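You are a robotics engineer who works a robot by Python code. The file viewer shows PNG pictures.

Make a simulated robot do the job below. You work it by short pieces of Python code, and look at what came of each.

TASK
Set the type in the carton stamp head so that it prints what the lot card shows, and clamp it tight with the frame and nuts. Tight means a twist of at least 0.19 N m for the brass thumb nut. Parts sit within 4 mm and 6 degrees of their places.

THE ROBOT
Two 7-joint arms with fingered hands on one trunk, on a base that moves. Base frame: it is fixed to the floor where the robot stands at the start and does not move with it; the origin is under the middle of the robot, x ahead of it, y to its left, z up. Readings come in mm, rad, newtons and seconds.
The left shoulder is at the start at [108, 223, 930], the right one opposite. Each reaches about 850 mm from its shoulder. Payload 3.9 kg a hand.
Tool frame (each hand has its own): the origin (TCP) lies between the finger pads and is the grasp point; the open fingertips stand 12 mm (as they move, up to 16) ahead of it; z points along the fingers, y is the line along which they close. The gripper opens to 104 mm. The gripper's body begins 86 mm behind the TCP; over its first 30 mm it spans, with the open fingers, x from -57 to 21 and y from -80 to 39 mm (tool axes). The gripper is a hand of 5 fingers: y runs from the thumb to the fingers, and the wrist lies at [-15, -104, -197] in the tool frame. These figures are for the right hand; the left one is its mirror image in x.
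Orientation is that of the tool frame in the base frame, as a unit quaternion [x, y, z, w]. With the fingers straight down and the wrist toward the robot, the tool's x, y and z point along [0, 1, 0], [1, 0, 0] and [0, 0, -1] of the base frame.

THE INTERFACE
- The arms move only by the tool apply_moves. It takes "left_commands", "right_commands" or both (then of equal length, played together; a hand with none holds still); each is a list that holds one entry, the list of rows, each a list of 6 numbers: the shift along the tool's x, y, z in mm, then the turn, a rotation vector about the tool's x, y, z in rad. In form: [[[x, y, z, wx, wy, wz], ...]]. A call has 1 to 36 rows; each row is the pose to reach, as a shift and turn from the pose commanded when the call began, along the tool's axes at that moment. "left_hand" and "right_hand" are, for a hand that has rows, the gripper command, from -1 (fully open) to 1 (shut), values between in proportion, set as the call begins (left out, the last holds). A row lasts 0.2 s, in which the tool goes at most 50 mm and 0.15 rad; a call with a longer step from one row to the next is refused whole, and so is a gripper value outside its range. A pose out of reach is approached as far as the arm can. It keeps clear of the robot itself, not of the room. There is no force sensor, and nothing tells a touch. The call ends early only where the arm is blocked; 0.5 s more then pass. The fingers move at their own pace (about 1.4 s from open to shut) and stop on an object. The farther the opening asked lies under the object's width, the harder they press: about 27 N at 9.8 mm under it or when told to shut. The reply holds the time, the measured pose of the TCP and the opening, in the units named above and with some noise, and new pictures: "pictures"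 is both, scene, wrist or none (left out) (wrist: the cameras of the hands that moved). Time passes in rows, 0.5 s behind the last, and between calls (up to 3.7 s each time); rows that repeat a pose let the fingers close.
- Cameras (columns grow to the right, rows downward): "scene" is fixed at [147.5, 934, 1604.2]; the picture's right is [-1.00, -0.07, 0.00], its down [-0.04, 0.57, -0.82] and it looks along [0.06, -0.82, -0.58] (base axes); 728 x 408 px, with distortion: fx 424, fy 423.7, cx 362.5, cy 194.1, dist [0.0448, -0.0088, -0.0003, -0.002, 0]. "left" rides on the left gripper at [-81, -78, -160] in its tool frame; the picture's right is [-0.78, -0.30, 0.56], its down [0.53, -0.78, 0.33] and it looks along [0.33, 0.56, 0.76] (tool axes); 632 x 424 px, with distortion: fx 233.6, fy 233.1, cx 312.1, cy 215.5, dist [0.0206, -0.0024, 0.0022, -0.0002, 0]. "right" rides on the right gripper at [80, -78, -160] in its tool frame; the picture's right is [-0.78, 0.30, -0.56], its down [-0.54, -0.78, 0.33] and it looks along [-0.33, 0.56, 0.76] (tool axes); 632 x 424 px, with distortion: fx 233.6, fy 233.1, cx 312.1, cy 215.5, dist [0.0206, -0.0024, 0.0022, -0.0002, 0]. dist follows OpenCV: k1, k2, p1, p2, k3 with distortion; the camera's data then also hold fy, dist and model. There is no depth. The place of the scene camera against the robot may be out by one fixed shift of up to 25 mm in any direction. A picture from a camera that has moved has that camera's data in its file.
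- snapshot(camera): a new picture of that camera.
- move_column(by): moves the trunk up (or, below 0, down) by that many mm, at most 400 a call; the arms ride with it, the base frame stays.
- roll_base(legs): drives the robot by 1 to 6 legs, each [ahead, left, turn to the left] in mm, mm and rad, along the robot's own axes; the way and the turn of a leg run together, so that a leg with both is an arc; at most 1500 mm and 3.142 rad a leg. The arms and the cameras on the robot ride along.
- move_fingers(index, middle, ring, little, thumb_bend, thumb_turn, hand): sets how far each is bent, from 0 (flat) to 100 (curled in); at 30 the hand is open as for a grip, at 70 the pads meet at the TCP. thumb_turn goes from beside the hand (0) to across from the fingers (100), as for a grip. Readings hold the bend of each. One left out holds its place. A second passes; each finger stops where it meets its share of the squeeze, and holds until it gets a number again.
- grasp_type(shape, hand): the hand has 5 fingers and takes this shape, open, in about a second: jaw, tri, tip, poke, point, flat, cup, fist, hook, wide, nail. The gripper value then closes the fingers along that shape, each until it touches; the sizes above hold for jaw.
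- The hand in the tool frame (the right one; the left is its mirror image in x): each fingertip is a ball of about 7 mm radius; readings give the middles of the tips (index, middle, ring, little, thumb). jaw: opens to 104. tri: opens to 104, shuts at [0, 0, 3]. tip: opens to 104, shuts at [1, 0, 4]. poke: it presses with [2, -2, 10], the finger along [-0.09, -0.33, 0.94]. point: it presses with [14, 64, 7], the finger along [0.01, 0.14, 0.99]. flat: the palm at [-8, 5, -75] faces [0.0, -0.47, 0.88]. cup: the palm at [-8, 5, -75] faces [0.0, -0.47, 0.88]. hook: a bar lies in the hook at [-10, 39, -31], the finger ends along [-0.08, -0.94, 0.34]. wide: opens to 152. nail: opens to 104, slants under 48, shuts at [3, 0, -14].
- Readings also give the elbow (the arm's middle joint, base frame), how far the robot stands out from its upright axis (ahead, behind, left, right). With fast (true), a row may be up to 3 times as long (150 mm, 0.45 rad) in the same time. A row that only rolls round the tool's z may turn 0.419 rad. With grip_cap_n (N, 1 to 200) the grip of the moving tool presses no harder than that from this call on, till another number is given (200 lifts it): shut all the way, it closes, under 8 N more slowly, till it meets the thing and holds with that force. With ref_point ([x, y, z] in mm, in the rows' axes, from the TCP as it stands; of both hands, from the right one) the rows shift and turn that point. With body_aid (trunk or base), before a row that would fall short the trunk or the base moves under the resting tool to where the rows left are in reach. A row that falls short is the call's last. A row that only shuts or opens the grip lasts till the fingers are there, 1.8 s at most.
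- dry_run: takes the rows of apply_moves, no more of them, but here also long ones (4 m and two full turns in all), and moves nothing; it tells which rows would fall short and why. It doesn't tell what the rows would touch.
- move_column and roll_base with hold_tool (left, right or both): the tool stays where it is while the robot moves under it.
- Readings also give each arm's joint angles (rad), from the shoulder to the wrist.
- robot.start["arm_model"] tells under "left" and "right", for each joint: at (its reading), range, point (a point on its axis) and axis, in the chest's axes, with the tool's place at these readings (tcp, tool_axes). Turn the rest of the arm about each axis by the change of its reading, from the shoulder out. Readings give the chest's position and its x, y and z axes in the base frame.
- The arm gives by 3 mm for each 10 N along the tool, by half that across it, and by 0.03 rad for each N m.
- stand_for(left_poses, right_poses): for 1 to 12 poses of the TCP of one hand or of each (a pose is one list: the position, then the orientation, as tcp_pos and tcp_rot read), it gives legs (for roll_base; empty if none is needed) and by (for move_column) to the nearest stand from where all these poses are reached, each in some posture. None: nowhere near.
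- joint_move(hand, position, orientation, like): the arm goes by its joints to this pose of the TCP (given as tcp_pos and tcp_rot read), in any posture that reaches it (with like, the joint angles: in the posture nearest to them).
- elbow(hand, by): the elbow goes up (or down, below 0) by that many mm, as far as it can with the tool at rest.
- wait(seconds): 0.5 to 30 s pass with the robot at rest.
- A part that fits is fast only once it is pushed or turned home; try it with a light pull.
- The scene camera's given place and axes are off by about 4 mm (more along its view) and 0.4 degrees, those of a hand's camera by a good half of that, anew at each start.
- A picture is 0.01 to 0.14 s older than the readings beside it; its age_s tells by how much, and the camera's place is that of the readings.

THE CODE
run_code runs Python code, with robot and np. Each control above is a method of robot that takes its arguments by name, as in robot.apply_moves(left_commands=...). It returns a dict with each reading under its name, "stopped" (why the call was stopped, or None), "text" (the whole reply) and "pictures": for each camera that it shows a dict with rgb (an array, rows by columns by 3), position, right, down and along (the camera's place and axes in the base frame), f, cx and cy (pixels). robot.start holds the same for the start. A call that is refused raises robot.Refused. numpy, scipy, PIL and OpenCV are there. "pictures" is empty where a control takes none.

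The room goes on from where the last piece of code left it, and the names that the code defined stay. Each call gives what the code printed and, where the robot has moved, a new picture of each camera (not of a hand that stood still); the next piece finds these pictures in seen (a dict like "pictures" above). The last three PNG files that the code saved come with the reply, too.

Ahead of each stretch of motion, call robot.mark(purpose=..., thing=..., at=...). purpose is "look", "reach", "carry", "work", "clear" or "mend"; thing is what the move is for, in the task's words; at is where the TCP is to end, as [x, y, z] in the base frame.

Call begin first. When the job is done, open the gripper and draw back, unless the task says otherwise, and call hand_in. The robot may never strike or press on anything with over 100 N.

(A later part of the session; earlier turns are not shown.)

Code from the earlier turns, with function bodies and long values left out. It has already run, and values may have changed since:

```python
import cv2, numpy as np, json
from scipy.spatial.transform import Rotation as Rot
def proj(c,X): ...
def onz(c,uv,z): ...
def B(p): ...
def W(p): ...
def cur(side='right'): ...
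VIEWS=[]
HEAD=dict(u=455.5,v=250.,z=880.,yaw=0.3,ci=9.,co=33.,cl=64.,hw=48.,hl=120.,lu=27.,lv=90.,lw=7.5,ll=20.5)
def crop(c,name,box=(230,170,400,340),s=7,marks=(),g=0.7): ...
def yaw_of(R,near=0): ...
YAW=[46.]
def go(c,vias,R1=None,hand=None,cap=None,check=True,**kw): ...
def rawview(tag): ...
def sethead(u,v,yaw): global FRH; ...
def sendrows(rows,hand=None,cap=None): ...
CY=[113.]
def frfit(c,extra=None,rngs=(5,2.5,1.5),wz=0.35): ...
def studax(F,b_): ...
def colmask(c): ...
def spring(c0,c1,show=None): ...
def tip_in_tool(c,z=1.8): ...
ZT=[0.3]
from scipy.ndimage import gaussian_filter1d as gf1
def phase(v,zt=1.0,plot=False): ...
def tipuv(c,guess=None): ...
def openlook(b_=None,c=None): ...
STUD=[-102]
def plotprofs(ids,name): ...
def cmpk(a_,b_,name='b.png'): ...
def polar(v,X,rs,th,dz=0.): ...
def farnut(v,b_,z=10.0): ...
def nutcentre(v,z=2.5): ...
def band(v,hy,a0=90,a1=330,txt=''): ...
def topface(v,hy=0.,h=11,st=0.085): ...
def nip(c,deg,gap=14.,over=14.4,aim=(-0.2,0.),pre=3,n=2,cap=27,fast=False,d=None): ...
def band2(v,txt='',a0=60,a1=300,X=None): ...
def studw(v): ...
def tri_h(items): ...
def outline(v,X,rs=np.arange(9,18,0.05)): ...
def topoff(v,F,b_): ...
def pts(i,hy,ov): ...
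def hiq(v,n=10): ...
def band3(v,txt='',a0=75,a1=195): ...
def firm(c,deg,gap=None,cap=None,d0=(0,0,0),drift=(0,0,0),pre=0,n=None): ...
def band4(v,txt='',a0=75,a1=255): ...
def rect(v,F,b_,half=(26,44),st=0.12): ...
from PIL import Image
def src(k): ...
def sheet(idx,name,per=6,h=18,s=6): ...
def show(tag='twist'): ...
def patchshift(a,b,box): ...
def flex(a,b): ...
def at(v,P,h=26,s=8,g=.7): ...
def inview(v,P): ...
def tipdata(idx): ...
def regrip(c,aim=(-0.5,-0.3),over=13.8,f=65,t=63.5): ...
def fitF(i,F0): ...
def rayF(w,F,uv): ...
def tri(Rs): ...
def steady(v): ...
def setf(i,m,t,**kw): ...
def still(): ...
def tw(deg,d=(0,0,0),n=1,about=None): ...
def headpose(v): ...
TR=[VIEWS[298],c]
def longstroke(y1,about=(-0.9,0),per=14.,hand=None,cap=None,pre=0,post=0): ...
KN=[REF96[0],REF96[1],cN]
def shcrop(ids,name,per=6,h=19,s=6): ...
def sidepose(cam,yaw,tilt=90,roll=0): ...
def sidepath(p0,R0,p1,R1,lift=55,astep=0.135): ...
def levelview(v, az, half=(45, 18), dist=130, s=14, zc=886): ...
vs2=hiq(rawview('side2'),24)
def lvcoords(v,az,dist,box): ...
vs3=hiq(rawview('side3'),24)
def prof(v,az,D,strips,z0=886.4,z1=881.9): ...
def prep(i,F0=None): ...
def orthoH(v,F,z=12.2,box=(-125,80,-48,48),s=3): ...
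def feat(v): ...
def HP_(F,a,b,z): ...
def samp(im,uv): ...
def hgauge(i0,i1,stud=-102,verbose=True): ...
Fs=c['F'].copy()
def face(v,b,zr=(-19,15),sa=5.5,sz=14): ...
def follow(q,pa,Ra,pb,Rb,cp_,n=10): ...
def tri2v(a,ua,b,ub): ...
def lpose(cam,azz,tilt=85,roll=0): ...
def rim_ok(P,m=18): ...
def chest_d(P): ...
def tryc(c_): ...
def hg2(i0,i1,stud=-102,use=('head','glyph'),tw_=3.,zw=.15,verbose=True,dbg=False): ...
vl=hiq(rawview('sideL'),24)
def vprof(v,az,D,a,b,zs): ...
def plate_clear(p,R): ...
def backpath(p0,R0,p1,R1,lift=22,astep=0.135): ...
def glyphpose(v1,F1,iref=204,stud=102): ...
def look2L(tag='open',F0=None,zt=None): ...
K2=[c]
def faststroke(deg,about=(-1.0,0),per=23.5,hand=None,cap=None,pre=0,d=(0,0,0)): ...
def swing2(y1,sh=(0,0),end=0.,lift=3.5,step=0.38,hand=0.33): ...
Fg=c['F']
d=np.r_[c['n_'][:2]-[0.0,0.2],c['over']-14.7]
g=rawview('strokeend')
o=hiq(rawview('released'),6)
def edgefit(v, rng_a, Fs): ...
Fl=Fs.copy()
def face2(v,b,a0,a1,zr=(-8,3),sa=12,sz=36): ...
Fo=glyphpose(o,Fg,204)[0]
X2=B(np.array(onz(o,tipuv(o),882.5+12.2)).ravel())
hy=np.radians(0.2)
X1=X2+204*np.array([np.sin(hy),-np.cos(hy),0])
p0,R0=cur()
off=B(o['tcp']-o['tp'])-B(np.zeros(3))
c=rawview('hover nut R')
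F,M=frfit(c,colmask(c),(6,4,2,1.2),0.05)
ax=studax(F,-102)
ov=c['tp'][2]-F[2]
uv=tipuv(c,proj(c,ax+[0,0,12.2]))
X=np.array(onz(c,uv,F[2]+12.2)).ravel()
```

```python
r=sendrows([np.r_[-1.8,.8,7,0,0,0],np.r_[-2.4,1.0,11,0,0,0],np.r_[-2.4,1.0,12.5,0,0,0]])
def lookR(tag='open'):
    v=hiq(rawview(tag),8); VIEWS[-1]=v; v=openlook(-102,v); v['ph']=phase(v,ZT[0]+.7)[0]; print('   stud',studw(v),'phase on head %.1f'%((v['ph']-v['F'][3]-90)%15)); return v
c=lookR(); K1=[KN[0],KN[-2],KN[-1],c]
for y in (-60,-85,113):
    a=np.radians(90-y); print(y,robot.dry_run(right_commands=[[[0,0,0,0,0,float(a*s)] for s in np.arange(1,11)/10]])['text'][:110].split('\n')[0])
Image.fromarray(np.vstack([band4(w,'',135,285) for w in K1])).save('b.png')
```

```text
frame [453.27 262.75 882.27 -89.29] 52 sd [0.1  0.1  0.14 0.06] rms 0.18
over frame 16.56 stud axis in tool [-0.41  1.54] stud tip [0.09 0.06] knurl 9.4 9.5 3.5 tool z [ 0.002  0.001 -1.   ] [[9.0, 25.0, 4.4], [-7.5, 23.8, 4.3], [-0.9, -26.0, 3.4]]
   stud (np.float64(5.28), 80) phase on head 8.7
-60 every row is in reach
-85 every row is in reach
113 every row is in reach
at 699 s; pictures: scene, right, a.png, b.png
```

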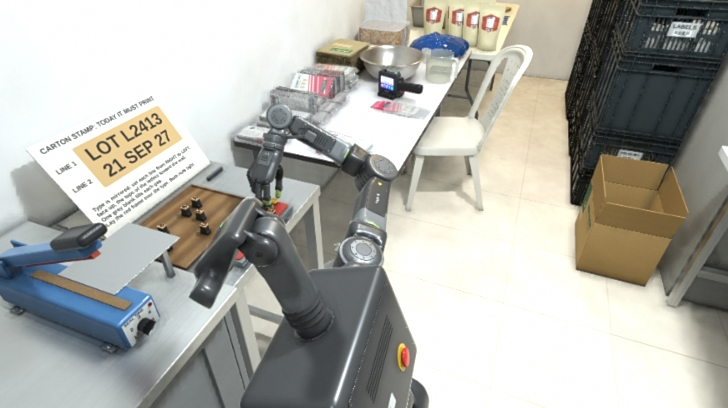

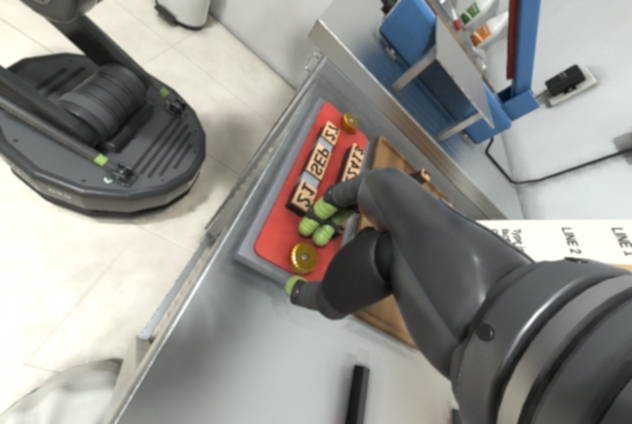

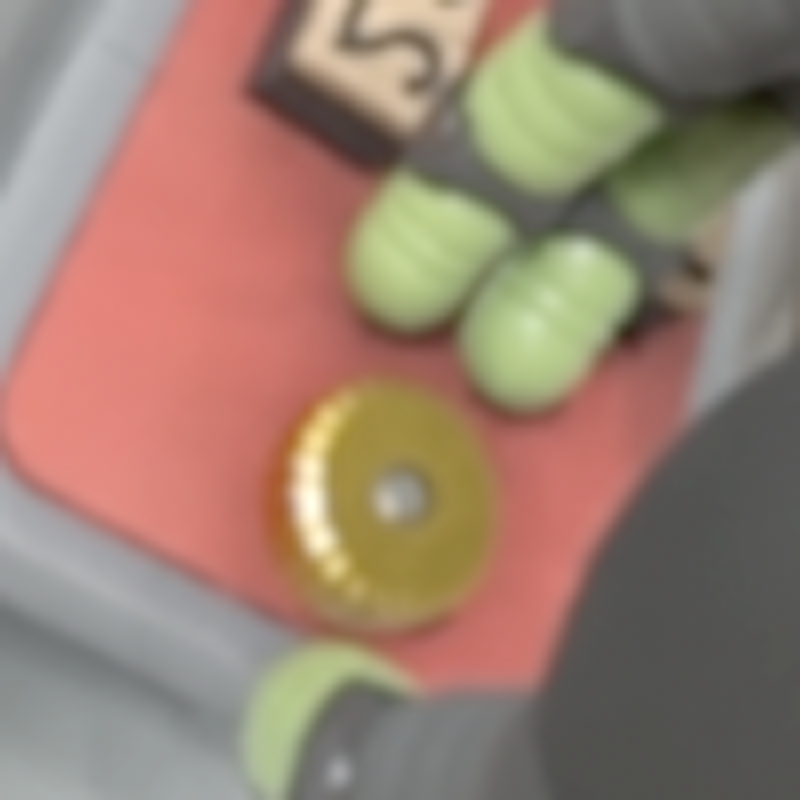

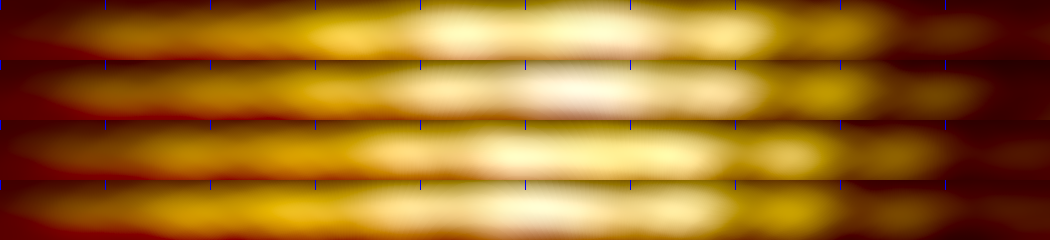

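```python
robot.mark(purpose='work',thing='brass thumb nut',at=[float(x) for x in c['tcp']])
def twist_release(c,deg,cap=24,over=14.4,aim=(0,0.2),pre=4,per=23.5):
    d=np.r_[c['n_'][:2]-aim,c['over']-over]; d[abs(d)<.25]=0; print('corr',d.round(2))
    faststroke(deg,about=aim,hand=1,cap=cap,pre=pre,d=d,per=per)
    g=rawview('strokeend'); g['n_']=tip_in_tool(g,ZT[0])[1]; print('nut',g['n_'])
    r=sendrows([np.zeros(6)],0.33); o=lookR('released')
    spring(g,o); print('phase in grip %.1f'%phase(g,ZT[0]+.7)[0])
    Image.fromarray(np.hstack([crop(w,None,box=(265,205,345,305),s=7,g=.6) for w in (g,o)])).save('a.png')
    Image.fromarray(np.vstack([band4(w,'',105,270) for w in (c,g,o)])).save('b.png'); return g,o
g,o=twist_release(c,37.5)
```

```text
corr [0.   0.   2.16]
stroke [10. 17. 10.] None t 701.2 [[11.8, 11.6, 5.3], [-8.1, 4.9, 1.9], [-7.9, -3.6, -1.3]] [65.0, 71.0, 100.0, 100.0, 67.0, 100.0]
nut [2.85 1.43 2.21]
frame [450.25 121.45 882.38 -92.2 ] 0 sd [0. 0. 6. 0.] rms 0.00
over frame 13.92 stud axis in tool [ -77.77 -112.05] stud tip [-7.73 10.54] knurl 5.4 13.4 2.1 tool z [ 0.001  0.008 -1.   ] [[8.0, 23.8, 3.8], [-9.2, 24.0, 3.8], [0.1, -29.5, 2.9]]
   stud (np.float64(1.12), 120) phase on head 7.6
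n 236 near 25 turn deg (u,v,z) [ 0.209 -0.24  -0.265] TCP shift [-1.97 -5.28  1.76] sd [0.01 0.01 0.02 0.08 0.15 0.08] mad 0.11 -> twist 0.15 N m
phase in grip 14.8
at 703 s; pictures: scene, right, a.png, b.png
```

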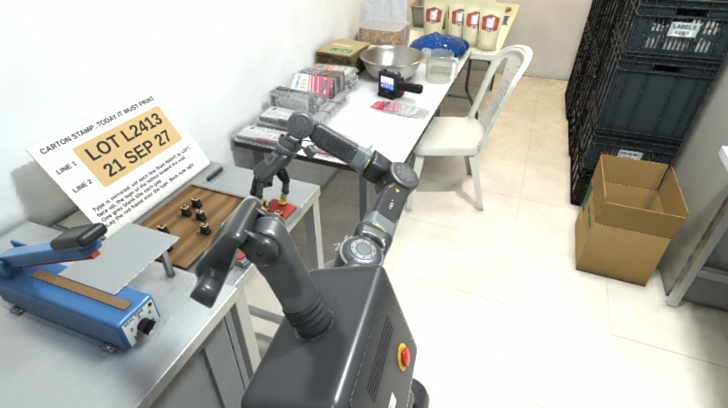

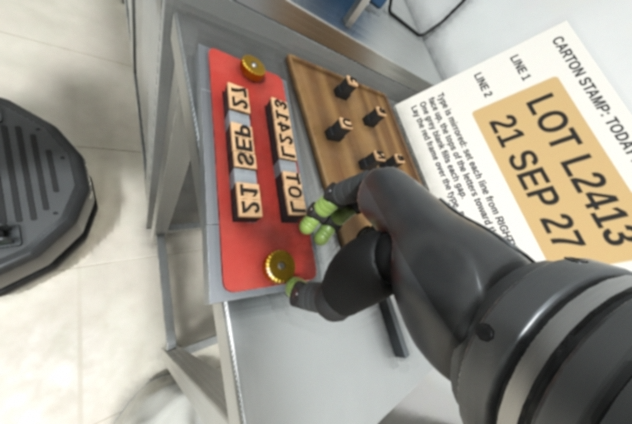

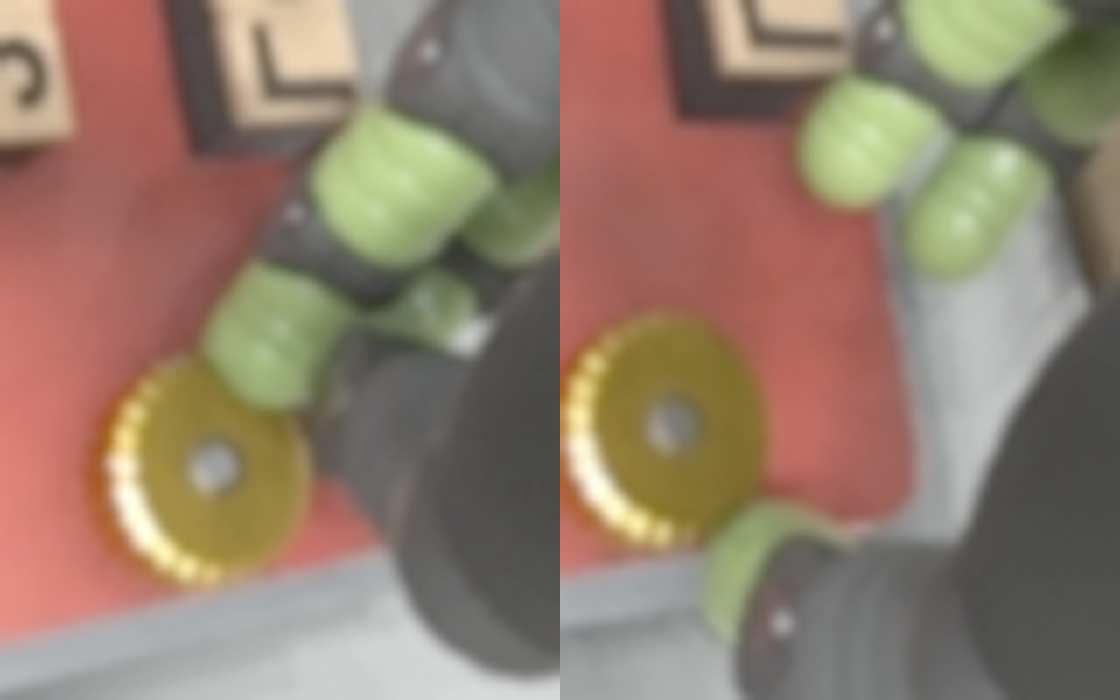

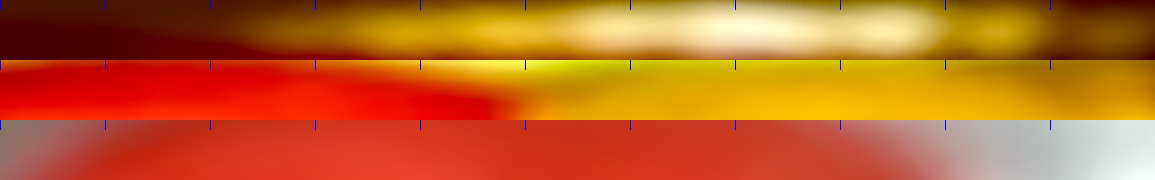

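```python
uv1=tipuv(o,(281,265.5)); X1=B(np.array(onz(o,uv1,894.7)).ravel()); X2=B(np.array(onz(o,np.array([253.,64.5]),894.7)).ravel()); print(X1.round(1),X2.round(1),np.linalg.norm(X2-X1))
d=X2-X1; hy=np.degrees(np.arctan2(-d[0],d[1])); e=d/np.linalg.norm(d); sethead(X1[0]+102*e[0],X1[1]+102*e[1],hy); print(HEAD['u'],HEAD['v'],hy)
F,M=frfit(o,colmask(o),(6,4,2,1.2),0.05); o['F']=F; sethead(F[0]+.2,F[1]+.2,F[3]+90); o['over']=o['tp'][2]-F[2]
X=np.array(onz(o,uv1,F[2]+12.2)).ravel(); nt=o['tR'].T@(X-o['tp']); print('over',o['over'],'nut in tool',nt.round(1),'tips',o['tips'][[0,1,4]],'tcp',B(o['tp']).round(1))
for a_,b_ in ((-120,-48),(120,-48),(-120,48),(120,48)): print(B(HP_(F,np.array(float(a_)),np.array(float(b_)),0.)).round(0))
Image.fromarray(o['rgb']).resize((1264,848),Image.BICUBIC).save('h.png')
```

```text
[429.1 152.9 894.7] [447.9 353.2 894.7] 201.21069582956972
438.61051131236536 254.41128042898333 -5.350750091435336
frame [440.24 255.47 881.44 -95.47] 51 sd [0.07 0.06 0.09 0.04] rms 0.08
over 14.869739446601557 nut in tool [ 17.5 -17.3   2.6] tips [[  8.   23.8   3.8]
 [ -9.2  24.    3.8]
 [  0.1 -29.5   2.9]] tcp [454.1 155.9 896.3]
[381. 141. 881.]
[404. 380. 881.]
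[477. 131. 881.]
[499. 370. 881.]
at 703 s; pictures: h.png
```

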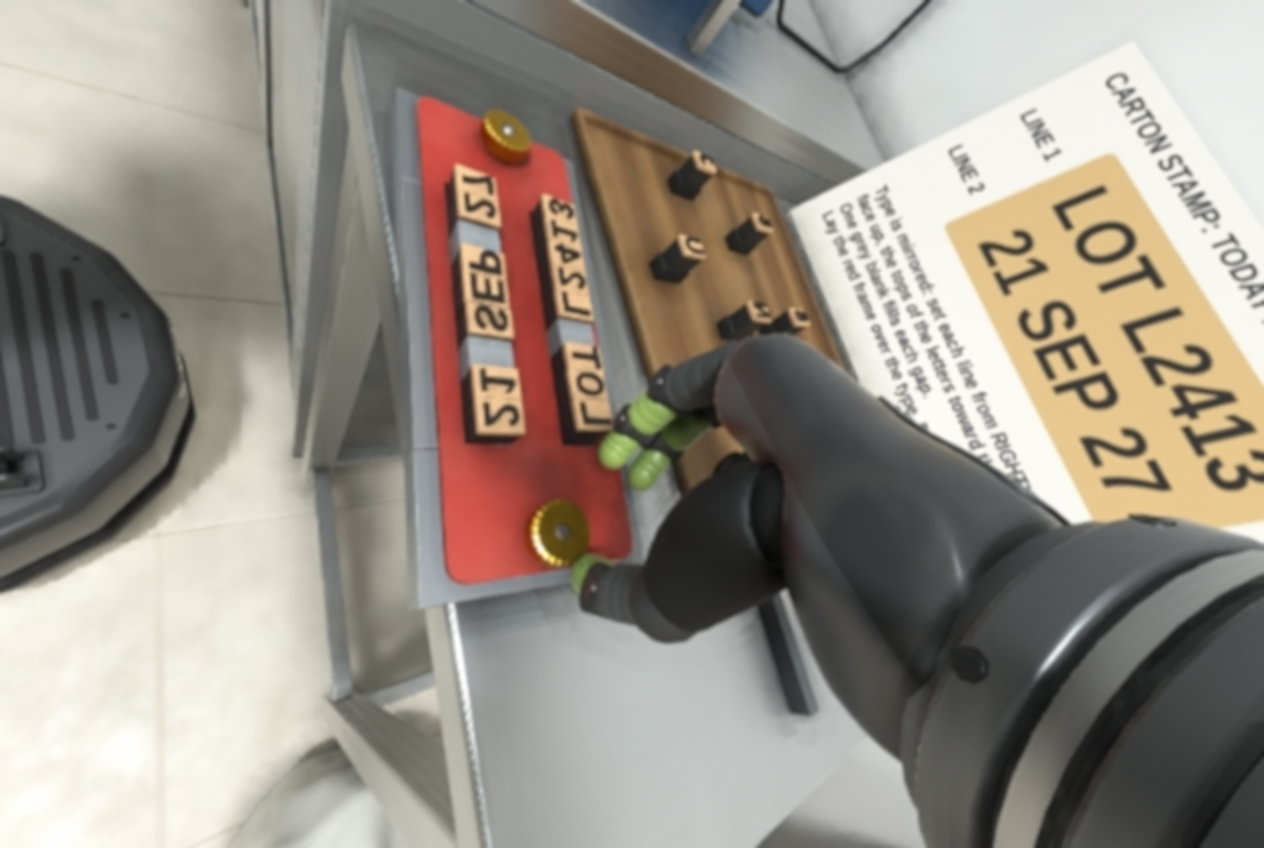

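```python
N=B(X); robot.mark(purpose='mend',thing='stamp head',at=[float(x) for x in W(np.array([455.,147,897]))])
b0=B(o['tp'])
go(o,[(b0[0]+.5,b0[1]-1.5,916,52.5),(N[0],N[1],916,-5),(N[0],N[1],910,-5)],wmax=8.3,blend=6); CY[0]=-5
c=rawview('hover nut R'); F,M=frfit(c,colmask(c),(4,2,1.2),0.05); c['F']=F; ax=studax(F,-102); ov=c['tp'][2]-F[2]
uv=tipuv(c,proj(c,ax+[0,0,12.2])); X=np.array(onz(c,uv,F[2]+12.2)).ravel(); nt=c['tR'].T@(X-c['tp'])
print('over',ov,'axis in tool',(c['tR'].T@(ax+[0,0,12]-c['tp'])).round(2),'stud',nt.round(2),'tool z',B(c['tR'][:,2]).round(3),c['tp'][2],c['tips'][[0,1,4]])
crop(c,'a.png',box=(245,195,365,315),s=8,g=.6,marks=[uv[None]])
```

```text
t 706.6 B [429.8 157.1 909.8] err [ 0.1  4.2 -0.2] rot err deg [-0.18  0.14  0.32] gap 35.3 tips [8.5, 24.9, 4.1] [0.5, -24.6, 2.9] q [2.166, 1.759, -1.082, 2.197, 1.58, -1.67, 0.611] stopped None
13 rows
frame [440.14 256.11 881.75 -95.59] 40 sd [0.09 0.18 0.25 0.04] rms 0.11
over 28.08904777311477 axis in tool [-1.31  1.22 16.09] stud [-3.02  0.59 15.9 ] tool z [-0.001 -0.004 -1.   ] 909.8402884656695 [[  8.5  24.9   4.1]
 [ -9.2  24.    3.8]
 [  0.5 -24.6   2.9]]
at 707 s; pictures: scene, right, a.png
```

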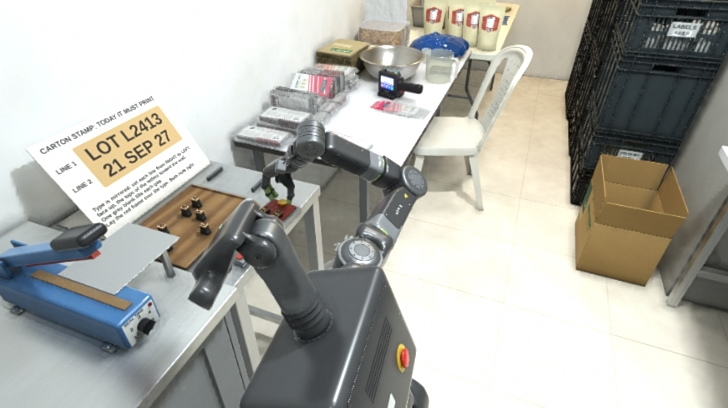

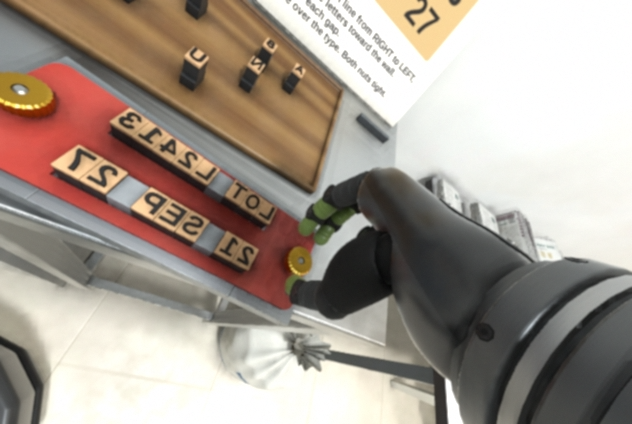

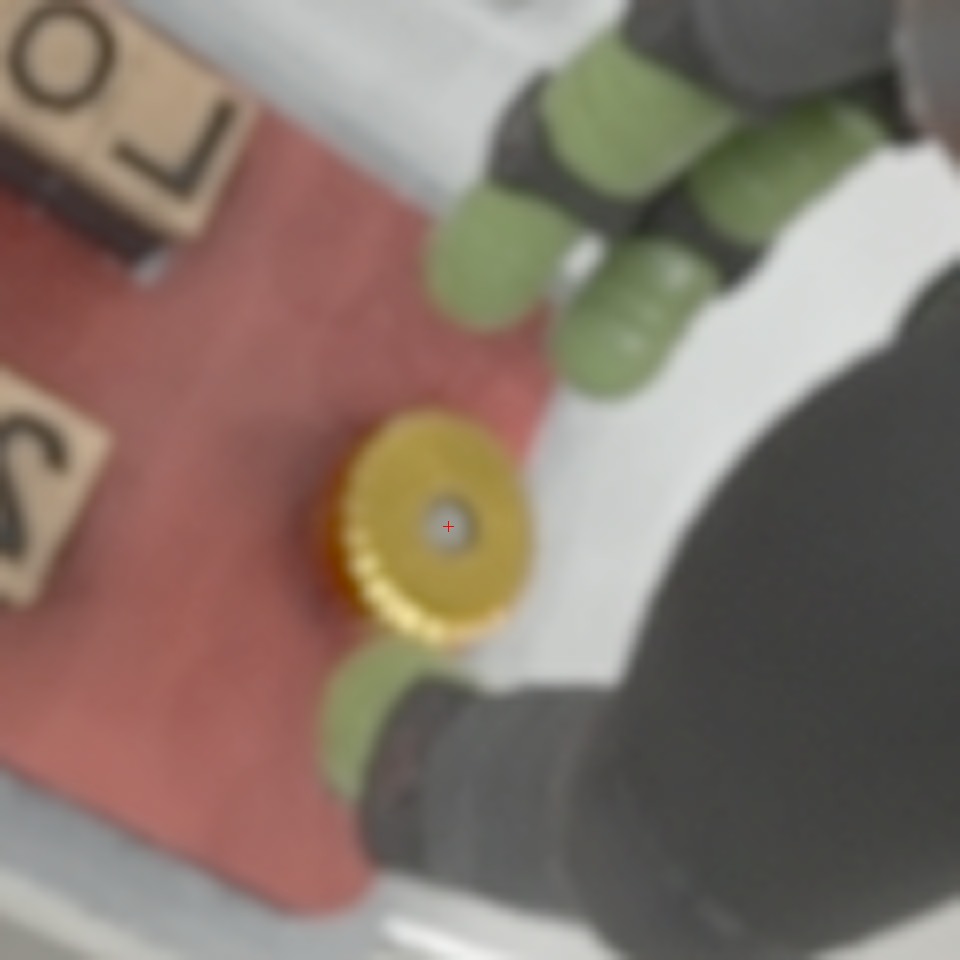

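```python
r=sendrows([np.r_[-2.0,.5,7,0,0,0],np.r_[-2.7,.6,11.5,0,0,0],np.r_[-2.7,.6,13.4,0,0,0]])
c=lookR(); print(c['n_'],c['over'])
assert np.abs(c['n_'][:2]).max()<3 and 13<c['over']<17.5
d=np.r_[c['n_'][:2]-[0,0.2],c['over']-14.6]; d[abs(d)<.25]=0; ZT[0]-=d[2]
mv=np.array([-3.8,25.4,0]); t=np.array([.06,.2,.4,.6,.8,.94,1.])
r=sendrows([np.r_[d,0,0,0]]*3+[np.r_[d+mv*s,0,0,0] for s in t],1,14)
sethead(452,250,1.0)
g=hiq(rawview('slid R'),6); VIEWS[-1]=g; F,M=frfit(g,colmask(g),(7,4,2,1.2),0.05); g['F']=F; sethead(F[0]+.2,F[1]+.2,F[3]+90); g['over']=g['tp'][2]-F[2]; ZT[0]=g['over']-12.2; g['n_']=tip_in_tool(g,ZT[0])[1]
print(g['over'],g['n_'],g['tips'][[0,1,4]],phase(c,ZT[0]+.7),phase(g,ZT[0]+.7),studw(g))
Image.fromarray(np.hstack([crop(w,None,box=(265,205,345,305),s=7,g=.6) for w in (c,g)])).save('a.png')
Image.fromarray(np.vstack([band4(w,'',45,225) for w in (c,g)])).save('b.png')
```

```text
frame [439.44 255.99 881.61 -95.67] 37 sd [0.1  0.21 0.25 0.04] rms 0.07
over frame 14.03 stud axis in tool [ 0.88 -0.07] stud tip [-0.25 -0.63] knurl 14.5 4.2 3.8 tool z [ 0.001 -0.004 -1.   ] [[8.5, 24.9, 4.1], [-9.2, 24.0, 3.8], [-0.1, -25.6, 2.6]]
   stud (np.float64(3.79), 72) phase on head 5.2
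[-0.25 -0.63  1.83] 14.02591166210891
frame [   641.01 -22090.67    882.38   -182.54] 0 sd [0. 0. 6. 0.] rms 0.00
13.5578739226155 [ 1.02 -2.25  1.36] [[  8.9   8.8   4.7]
 [ -8.7  10.4   3.8]
 [  0.1 -16.9   3.4]] (np.float64(14.481774674522613), np.float64(4.119716383099465), np.float64(3.769655306812445)) (np.float64(14.462722789764484), np.float64(3.8509930010772777), np.float64(7.395796967545275)) (np.float64(4.12), 92)
at 711 s; pictures: scene, right, a.png, b.png
```

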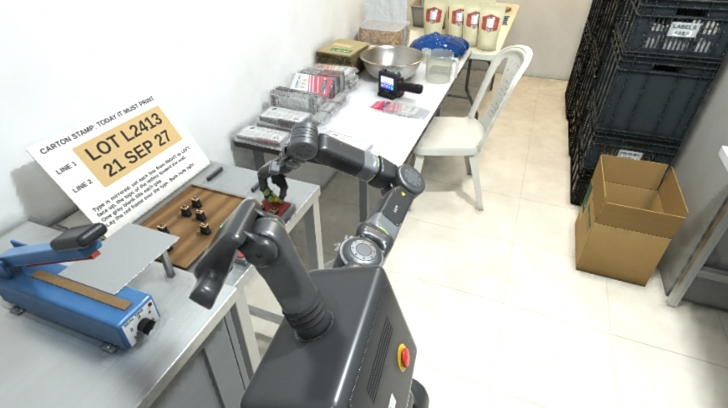

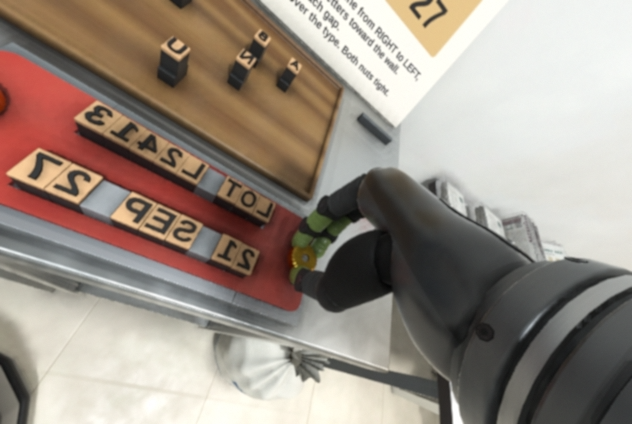

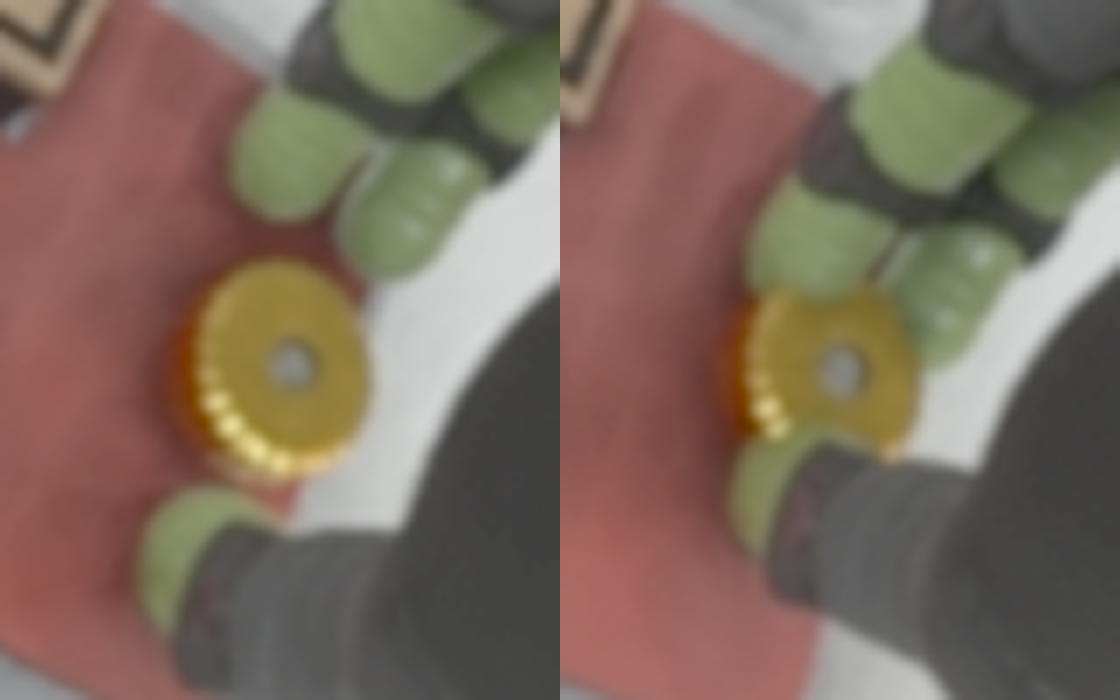

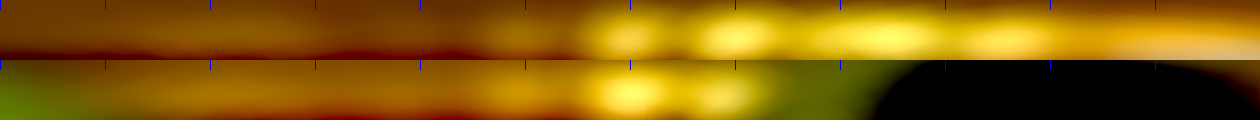

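```python
robot.mark(purpose='work',thing='brass thumb nut',at=[float(x) for x in g['tcp']])
X1=B(np.array(onz(g,tipuv(g),894.3)).ravel()); sethead(X1[0]-102*np.sin(np.radians(1.5)),X1[1]+102,1.5); print(X1)
F,M=frfit(g,colmask(g),(4,2,1.2),0.05)
if len(M)>20: sethead(F[0]+.2,F[1]+.2,F[3]+90)
print(HEAD['u'],HEAD['v'],HEAD['yaw'])
swing2(96,sh=(0.6,-1.6))
c=lookR(); K1.append(c)
Image.fromarray(np.vstack([band4(w,'',135,285) for w in K1])).save('b.png')
```

```text
[451.086 150.155 894.3  ]
frame [452.03 252.64 881.17 -90.15] 18 sd [0.2  0.3  0.41 0.06] rms 0.07
448.4158193949827 252.15484663016477 1.5
swing t 714.1 9 rows None
frame [450.99 252.44 881.77 -89.96] 55 sd [0.1  0.11 0.14 0.06] rms 0.22
over frame 14.34 stud axis in tool [1.88 2.62] stud tip [2.69 1.05] knurl 10.8 4.4 3.8 tool z [ 0.001  0.001 -1.   ] [[8.9, 23.2, 3.9], [-7.9, 25.1, 4.6], [-0.1, -24.8, 3.2]]
   stud (np.float64(5.57), 65) phase on head 10.7
at 714 s; pictures: scene, right, a.png, b.png
```

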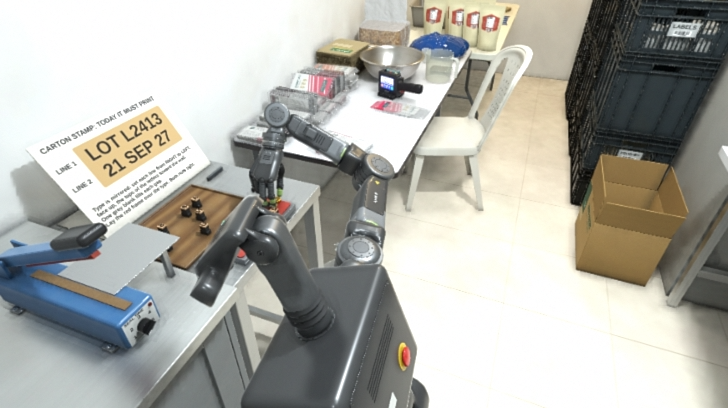

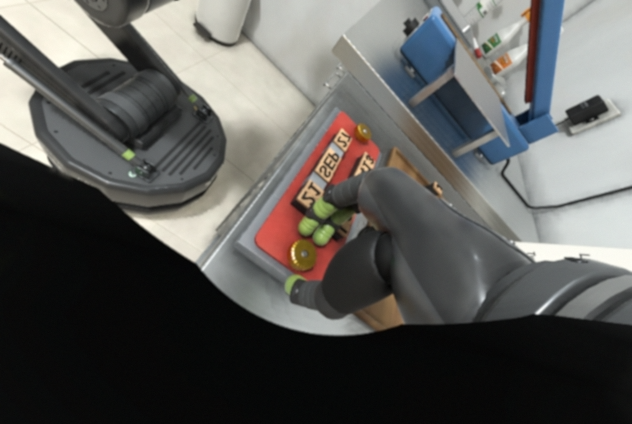

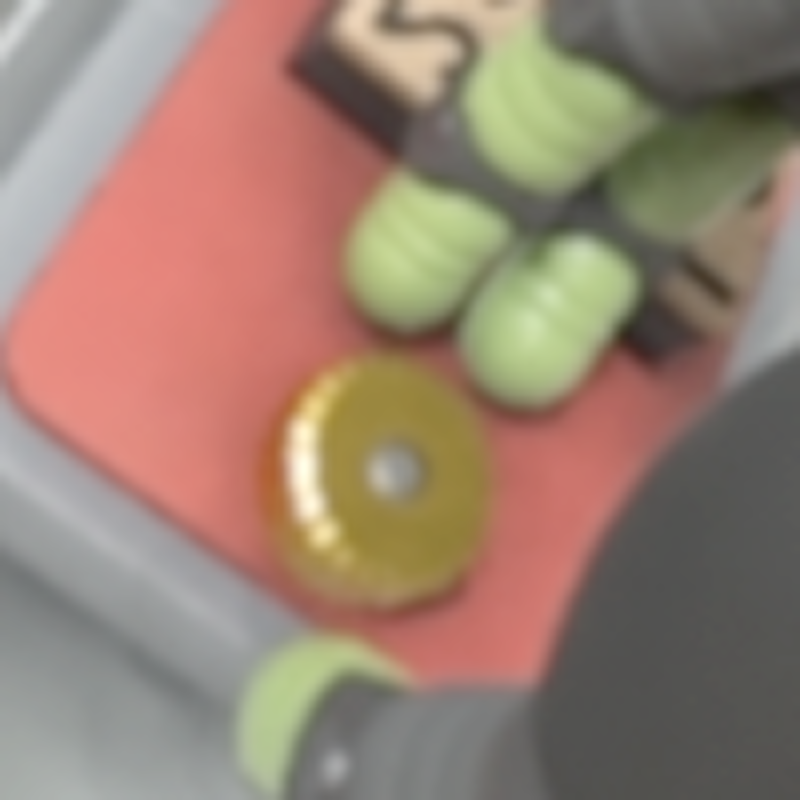

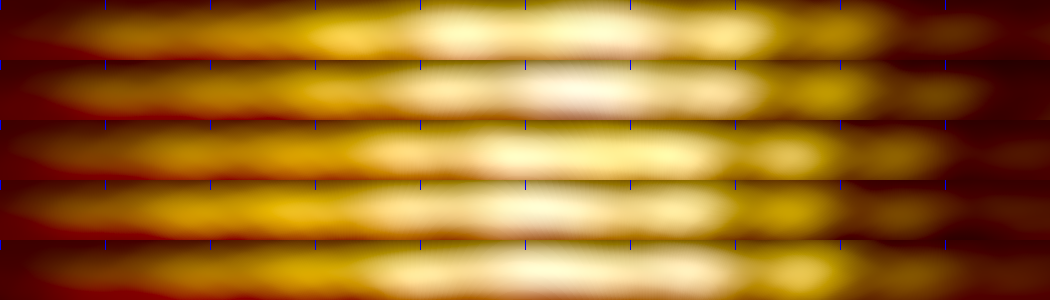

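```python
def lstep(deg,cap=None,pre=0,d=(0,0,0),about=(-.8,0)):
    faststroke(deg,about=about,hand=1 if cap else None,cap=cap,pre=pre,d=d)
    v=hiq(rawview('twist'),6); VIEWS[-1]=v; v['n_']=tip_in_tool(v,ZT[0])[1]; T=v['tips'][[0,1,4]]; v['ph']=phase(v,ZT[0]+.7)
    print('   y%.0f nut'%CY[0],v['n_'][:2],'span %.1f'%((T[0,1]+T[1,1])/2-T[2,1]),'phase %.1f (%.1f)'%(v['ph'][0],v['ph'][2]),studw(v)); TR.append(v); return v
TR=[c]
d=np.r_[c['n_'][:2]-[-.8,0],0]; print(d)
v=lstep(22.5,cap=10,pre=3,d=d)
if np.abs(v['n_'][:2]).max()<3: v=lstep(22.5)
Image.fromarray(np.vstack([band4(w,'y%.0f'%yaw_of(w['R'],20),105,285) for w in TR])).save('b.png')
Image.fromarray(np.hstack([crop(w,None,box=(265,205,345,305),s=7,g=.6) for w in TR[-2:]])).save('a.png')
```

```text
[3.49 1.05 0.  ]
stroke [11. 11.] None t 715.6 [[9.4, 11.9, 2.8], [-8.5, 14.0, 3.9], [0.5, -18.7, 3.6]] [67.0, 64.0, 97.0, 98.0, 63.0, 100.0]
   y74 nut [-0.97  0.42] span 31.6 phase 10.0 (3.3) (np.float64(6.25), 42)
stroke [11. 11.] None t 716.5 [[8.2, 12.1, 3.4], [-8.2, 14.6, 3.7], [0.8, -16.7, 3.2]] [67.0, 64.0, 100.0, 100.0, 63.0, 100.0]
   y51 nut [-0.84  0.38] span 30.0 phase 6.7 (3.9) (np.float64(5.88), 53)
at 717 s; pictures: scene, right, b.png, a.png
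```

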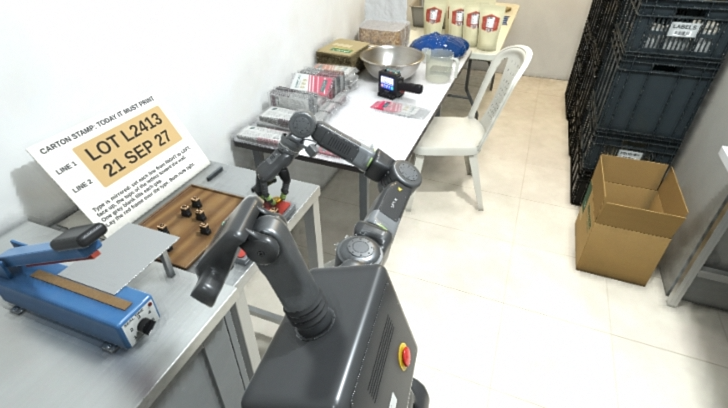

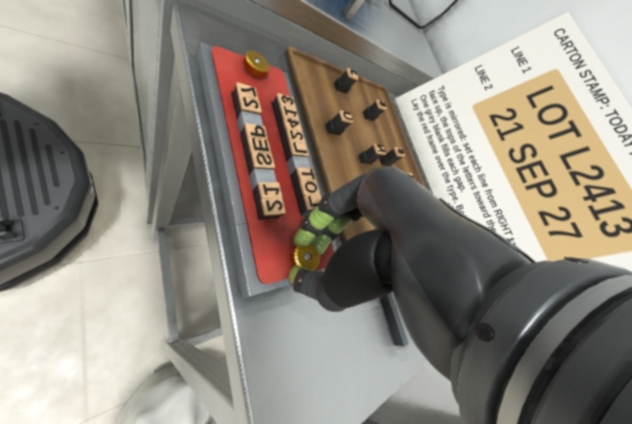

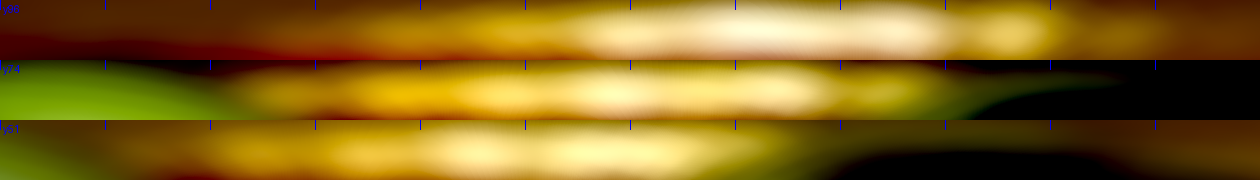

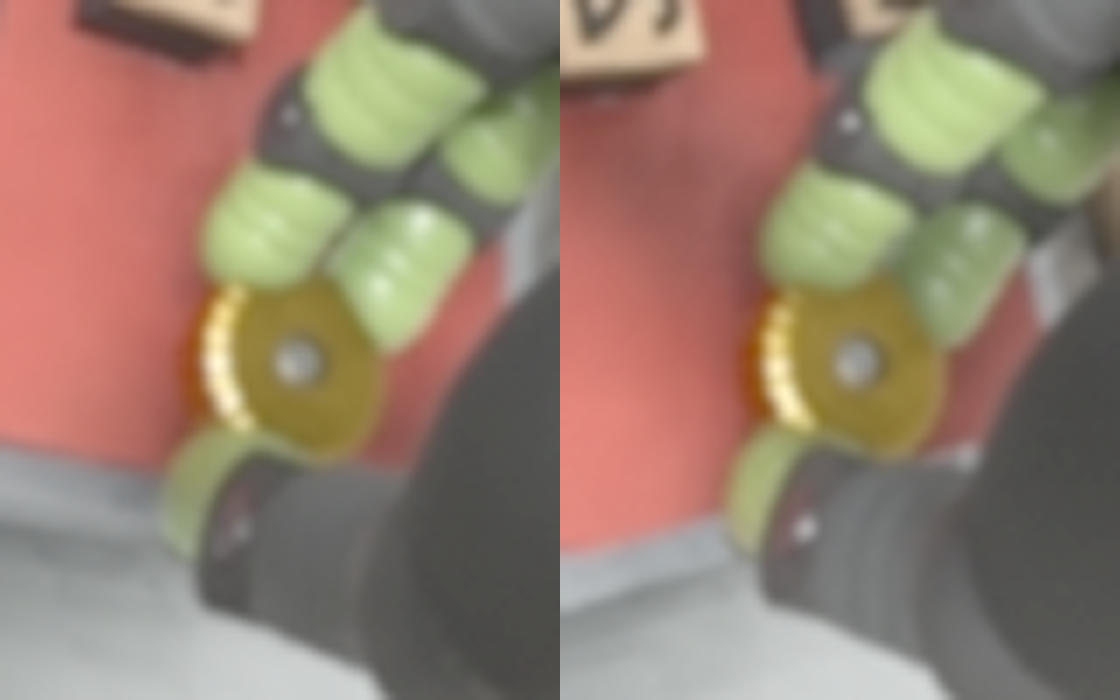

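```python
def sstep(deg,about=(-.8,0),cap=None):
    a=np.radians(deg); p=np.r_[about,0]; r=sendrows([np.r_[p-Rot.from_rotvec([0,0,a]).apply(p),0,0,a]],1 if cap else None,cap); CY[0]-=deg; YAW[0]=CY[0]
    v=hiq(rawview('twist'),6); VIEWS[-1]=v; v['n_']=tip_in_tool(v,ZT[0])[1]; T=v['tips'][[0,1,4]]; v['ph']=phase(v,ZT[0]+.7)
    print('t',r['time_s'],'y%.0f'%CY[0],T.tolist(),'nut',v['n_'][:2],'span %.1f'%((T[0,1]+T[1,1])/2-T[2,1]),'phase %.1f (%.1f)'%(v['ph'][0],v['ph'][2]),studw(v)); TR.append(v)
    Image.fromarray(np.vstack([band4(w,'y%.0f'%yaw_of(w['R'],20),90,270) for w in TR[-10:]])).save('b.png')
    Image.fromarray(np.hstack([crop(w,None,box=(265,205,345,305),s=7,g=.6) for w in TR[-2:]])).save('a.png'); return v
v=sstep(6); v=sstep(6)
```

```text
t 717.2 y45 [[8.7, 10.8, 3.2], [-9.1, 14.5, 3.4], [0.8, -16.7, 3.2]] nut [-0.97  0.51] span 29.4 phase 0.4 (5.4) (np.float64(5.4), 35)
t 718.0 y39 [[9.0, 11.2, 3.7], [-9.1, 14.5, 3.4], [0.8, -16.7, 3.2]] nut [-1.43  0.74] span 29.5 phase 11.6 (5.9) (np.float64(4.96), 41)
at 718 s; pictures: scene, right, b.png, a.png
```

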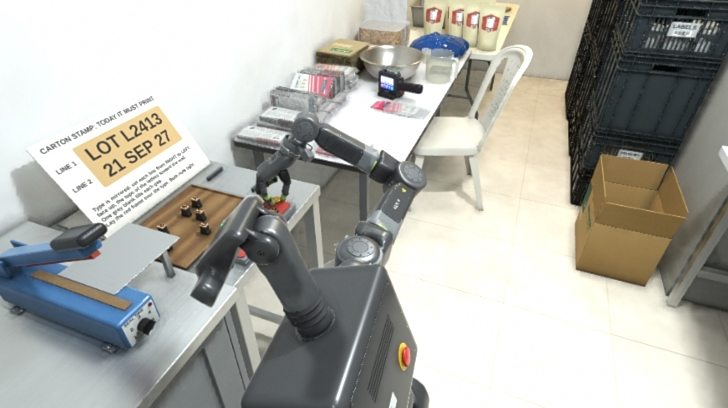

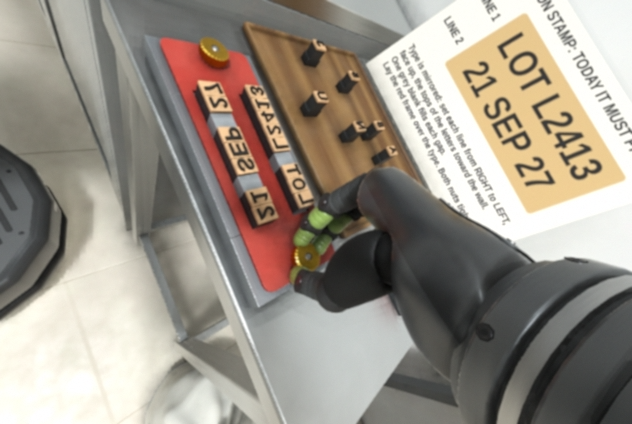

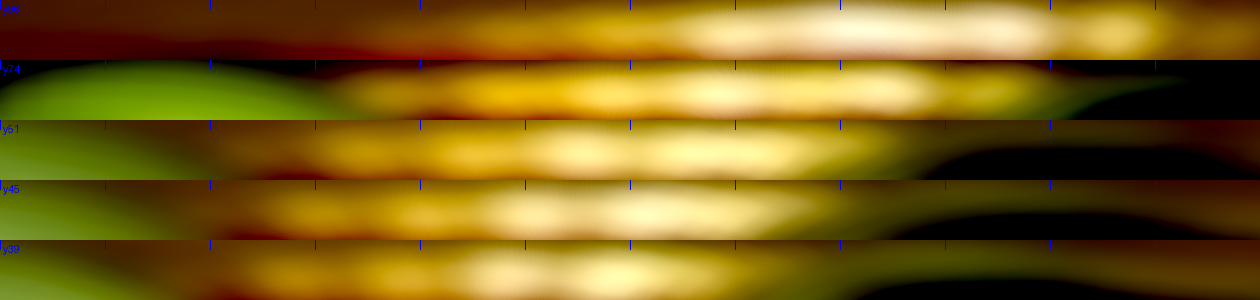

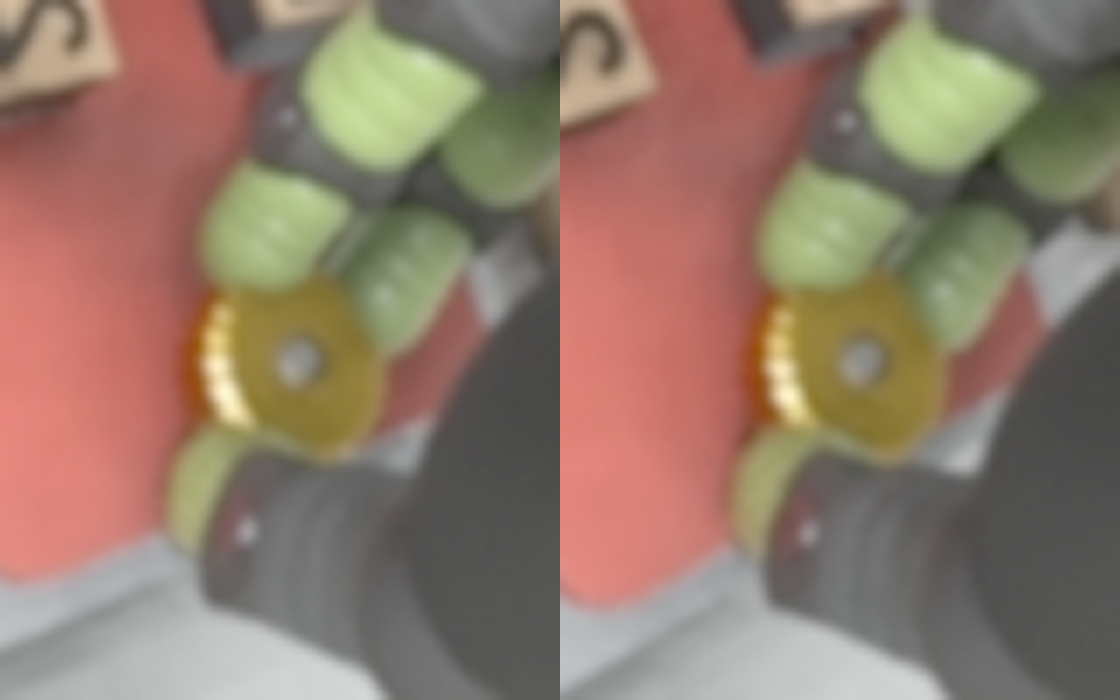

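```python
for k in range(5):
    p_=v['ph'][0]; v=sstep(10); dph=(p_-v['ph'][0]+2.5)%15-2.5; print('    turned %.1f'%dph)
    if v['tips'][4,0]<-2.5 or np.abs(v['n_'][:2]).max()>3: break
```

```text
t 718.7 y29 [[9.1, 12.1, 3.3], [-9.1, 14.5, 3.4], [0.8, -16.7, 3.2]] nut [-1.34  1.08] span 30.0 phase 1.7 (7.4) (np.float64(4.83), 31)
    turned 10.0
t 719.2 y19 [[9.1, 12.1, 3.3], [-9.1, 14.5, 3.4], [0.8, -16.7, 3.2]] nut [-1.17  1.18] span 30.0 phase 7.2 (6.3) (np.float64(4.5), 52)
    turned 9.4
t 720.0 y9 [[9.1, 12.1, 3.3], [-9.1, 14.5, 3.4], [0.8, -16.7, 3.2]] nut [-1.13  1.12] span 30.0 phase 12.3 (7.0) (np.float64(4.58), 48)
    turned 9.9
t 720.6 y-1 [[9.1, 12.1, 3.3], [-9.1, 14.5, 3.4], [0.8, -16.7, 3.2]] nut [-1.22  0.94] span 30.0 phase 2.6 (9.0) (np.float64(4.46), 51)
    turned 9.7
t 721.4 y-11 [[9.1, 12.1, 3.3], [-9.1, 14.5, 3.4], [0.8, -16.7, 3.2]] nut [-1.34  1.06] span 30.0 phase 11.0 (4.7) (np.float64(4.84), 28)
    turned 6.6
at 721 s; pictures: scene, right, b.png, a.png
```

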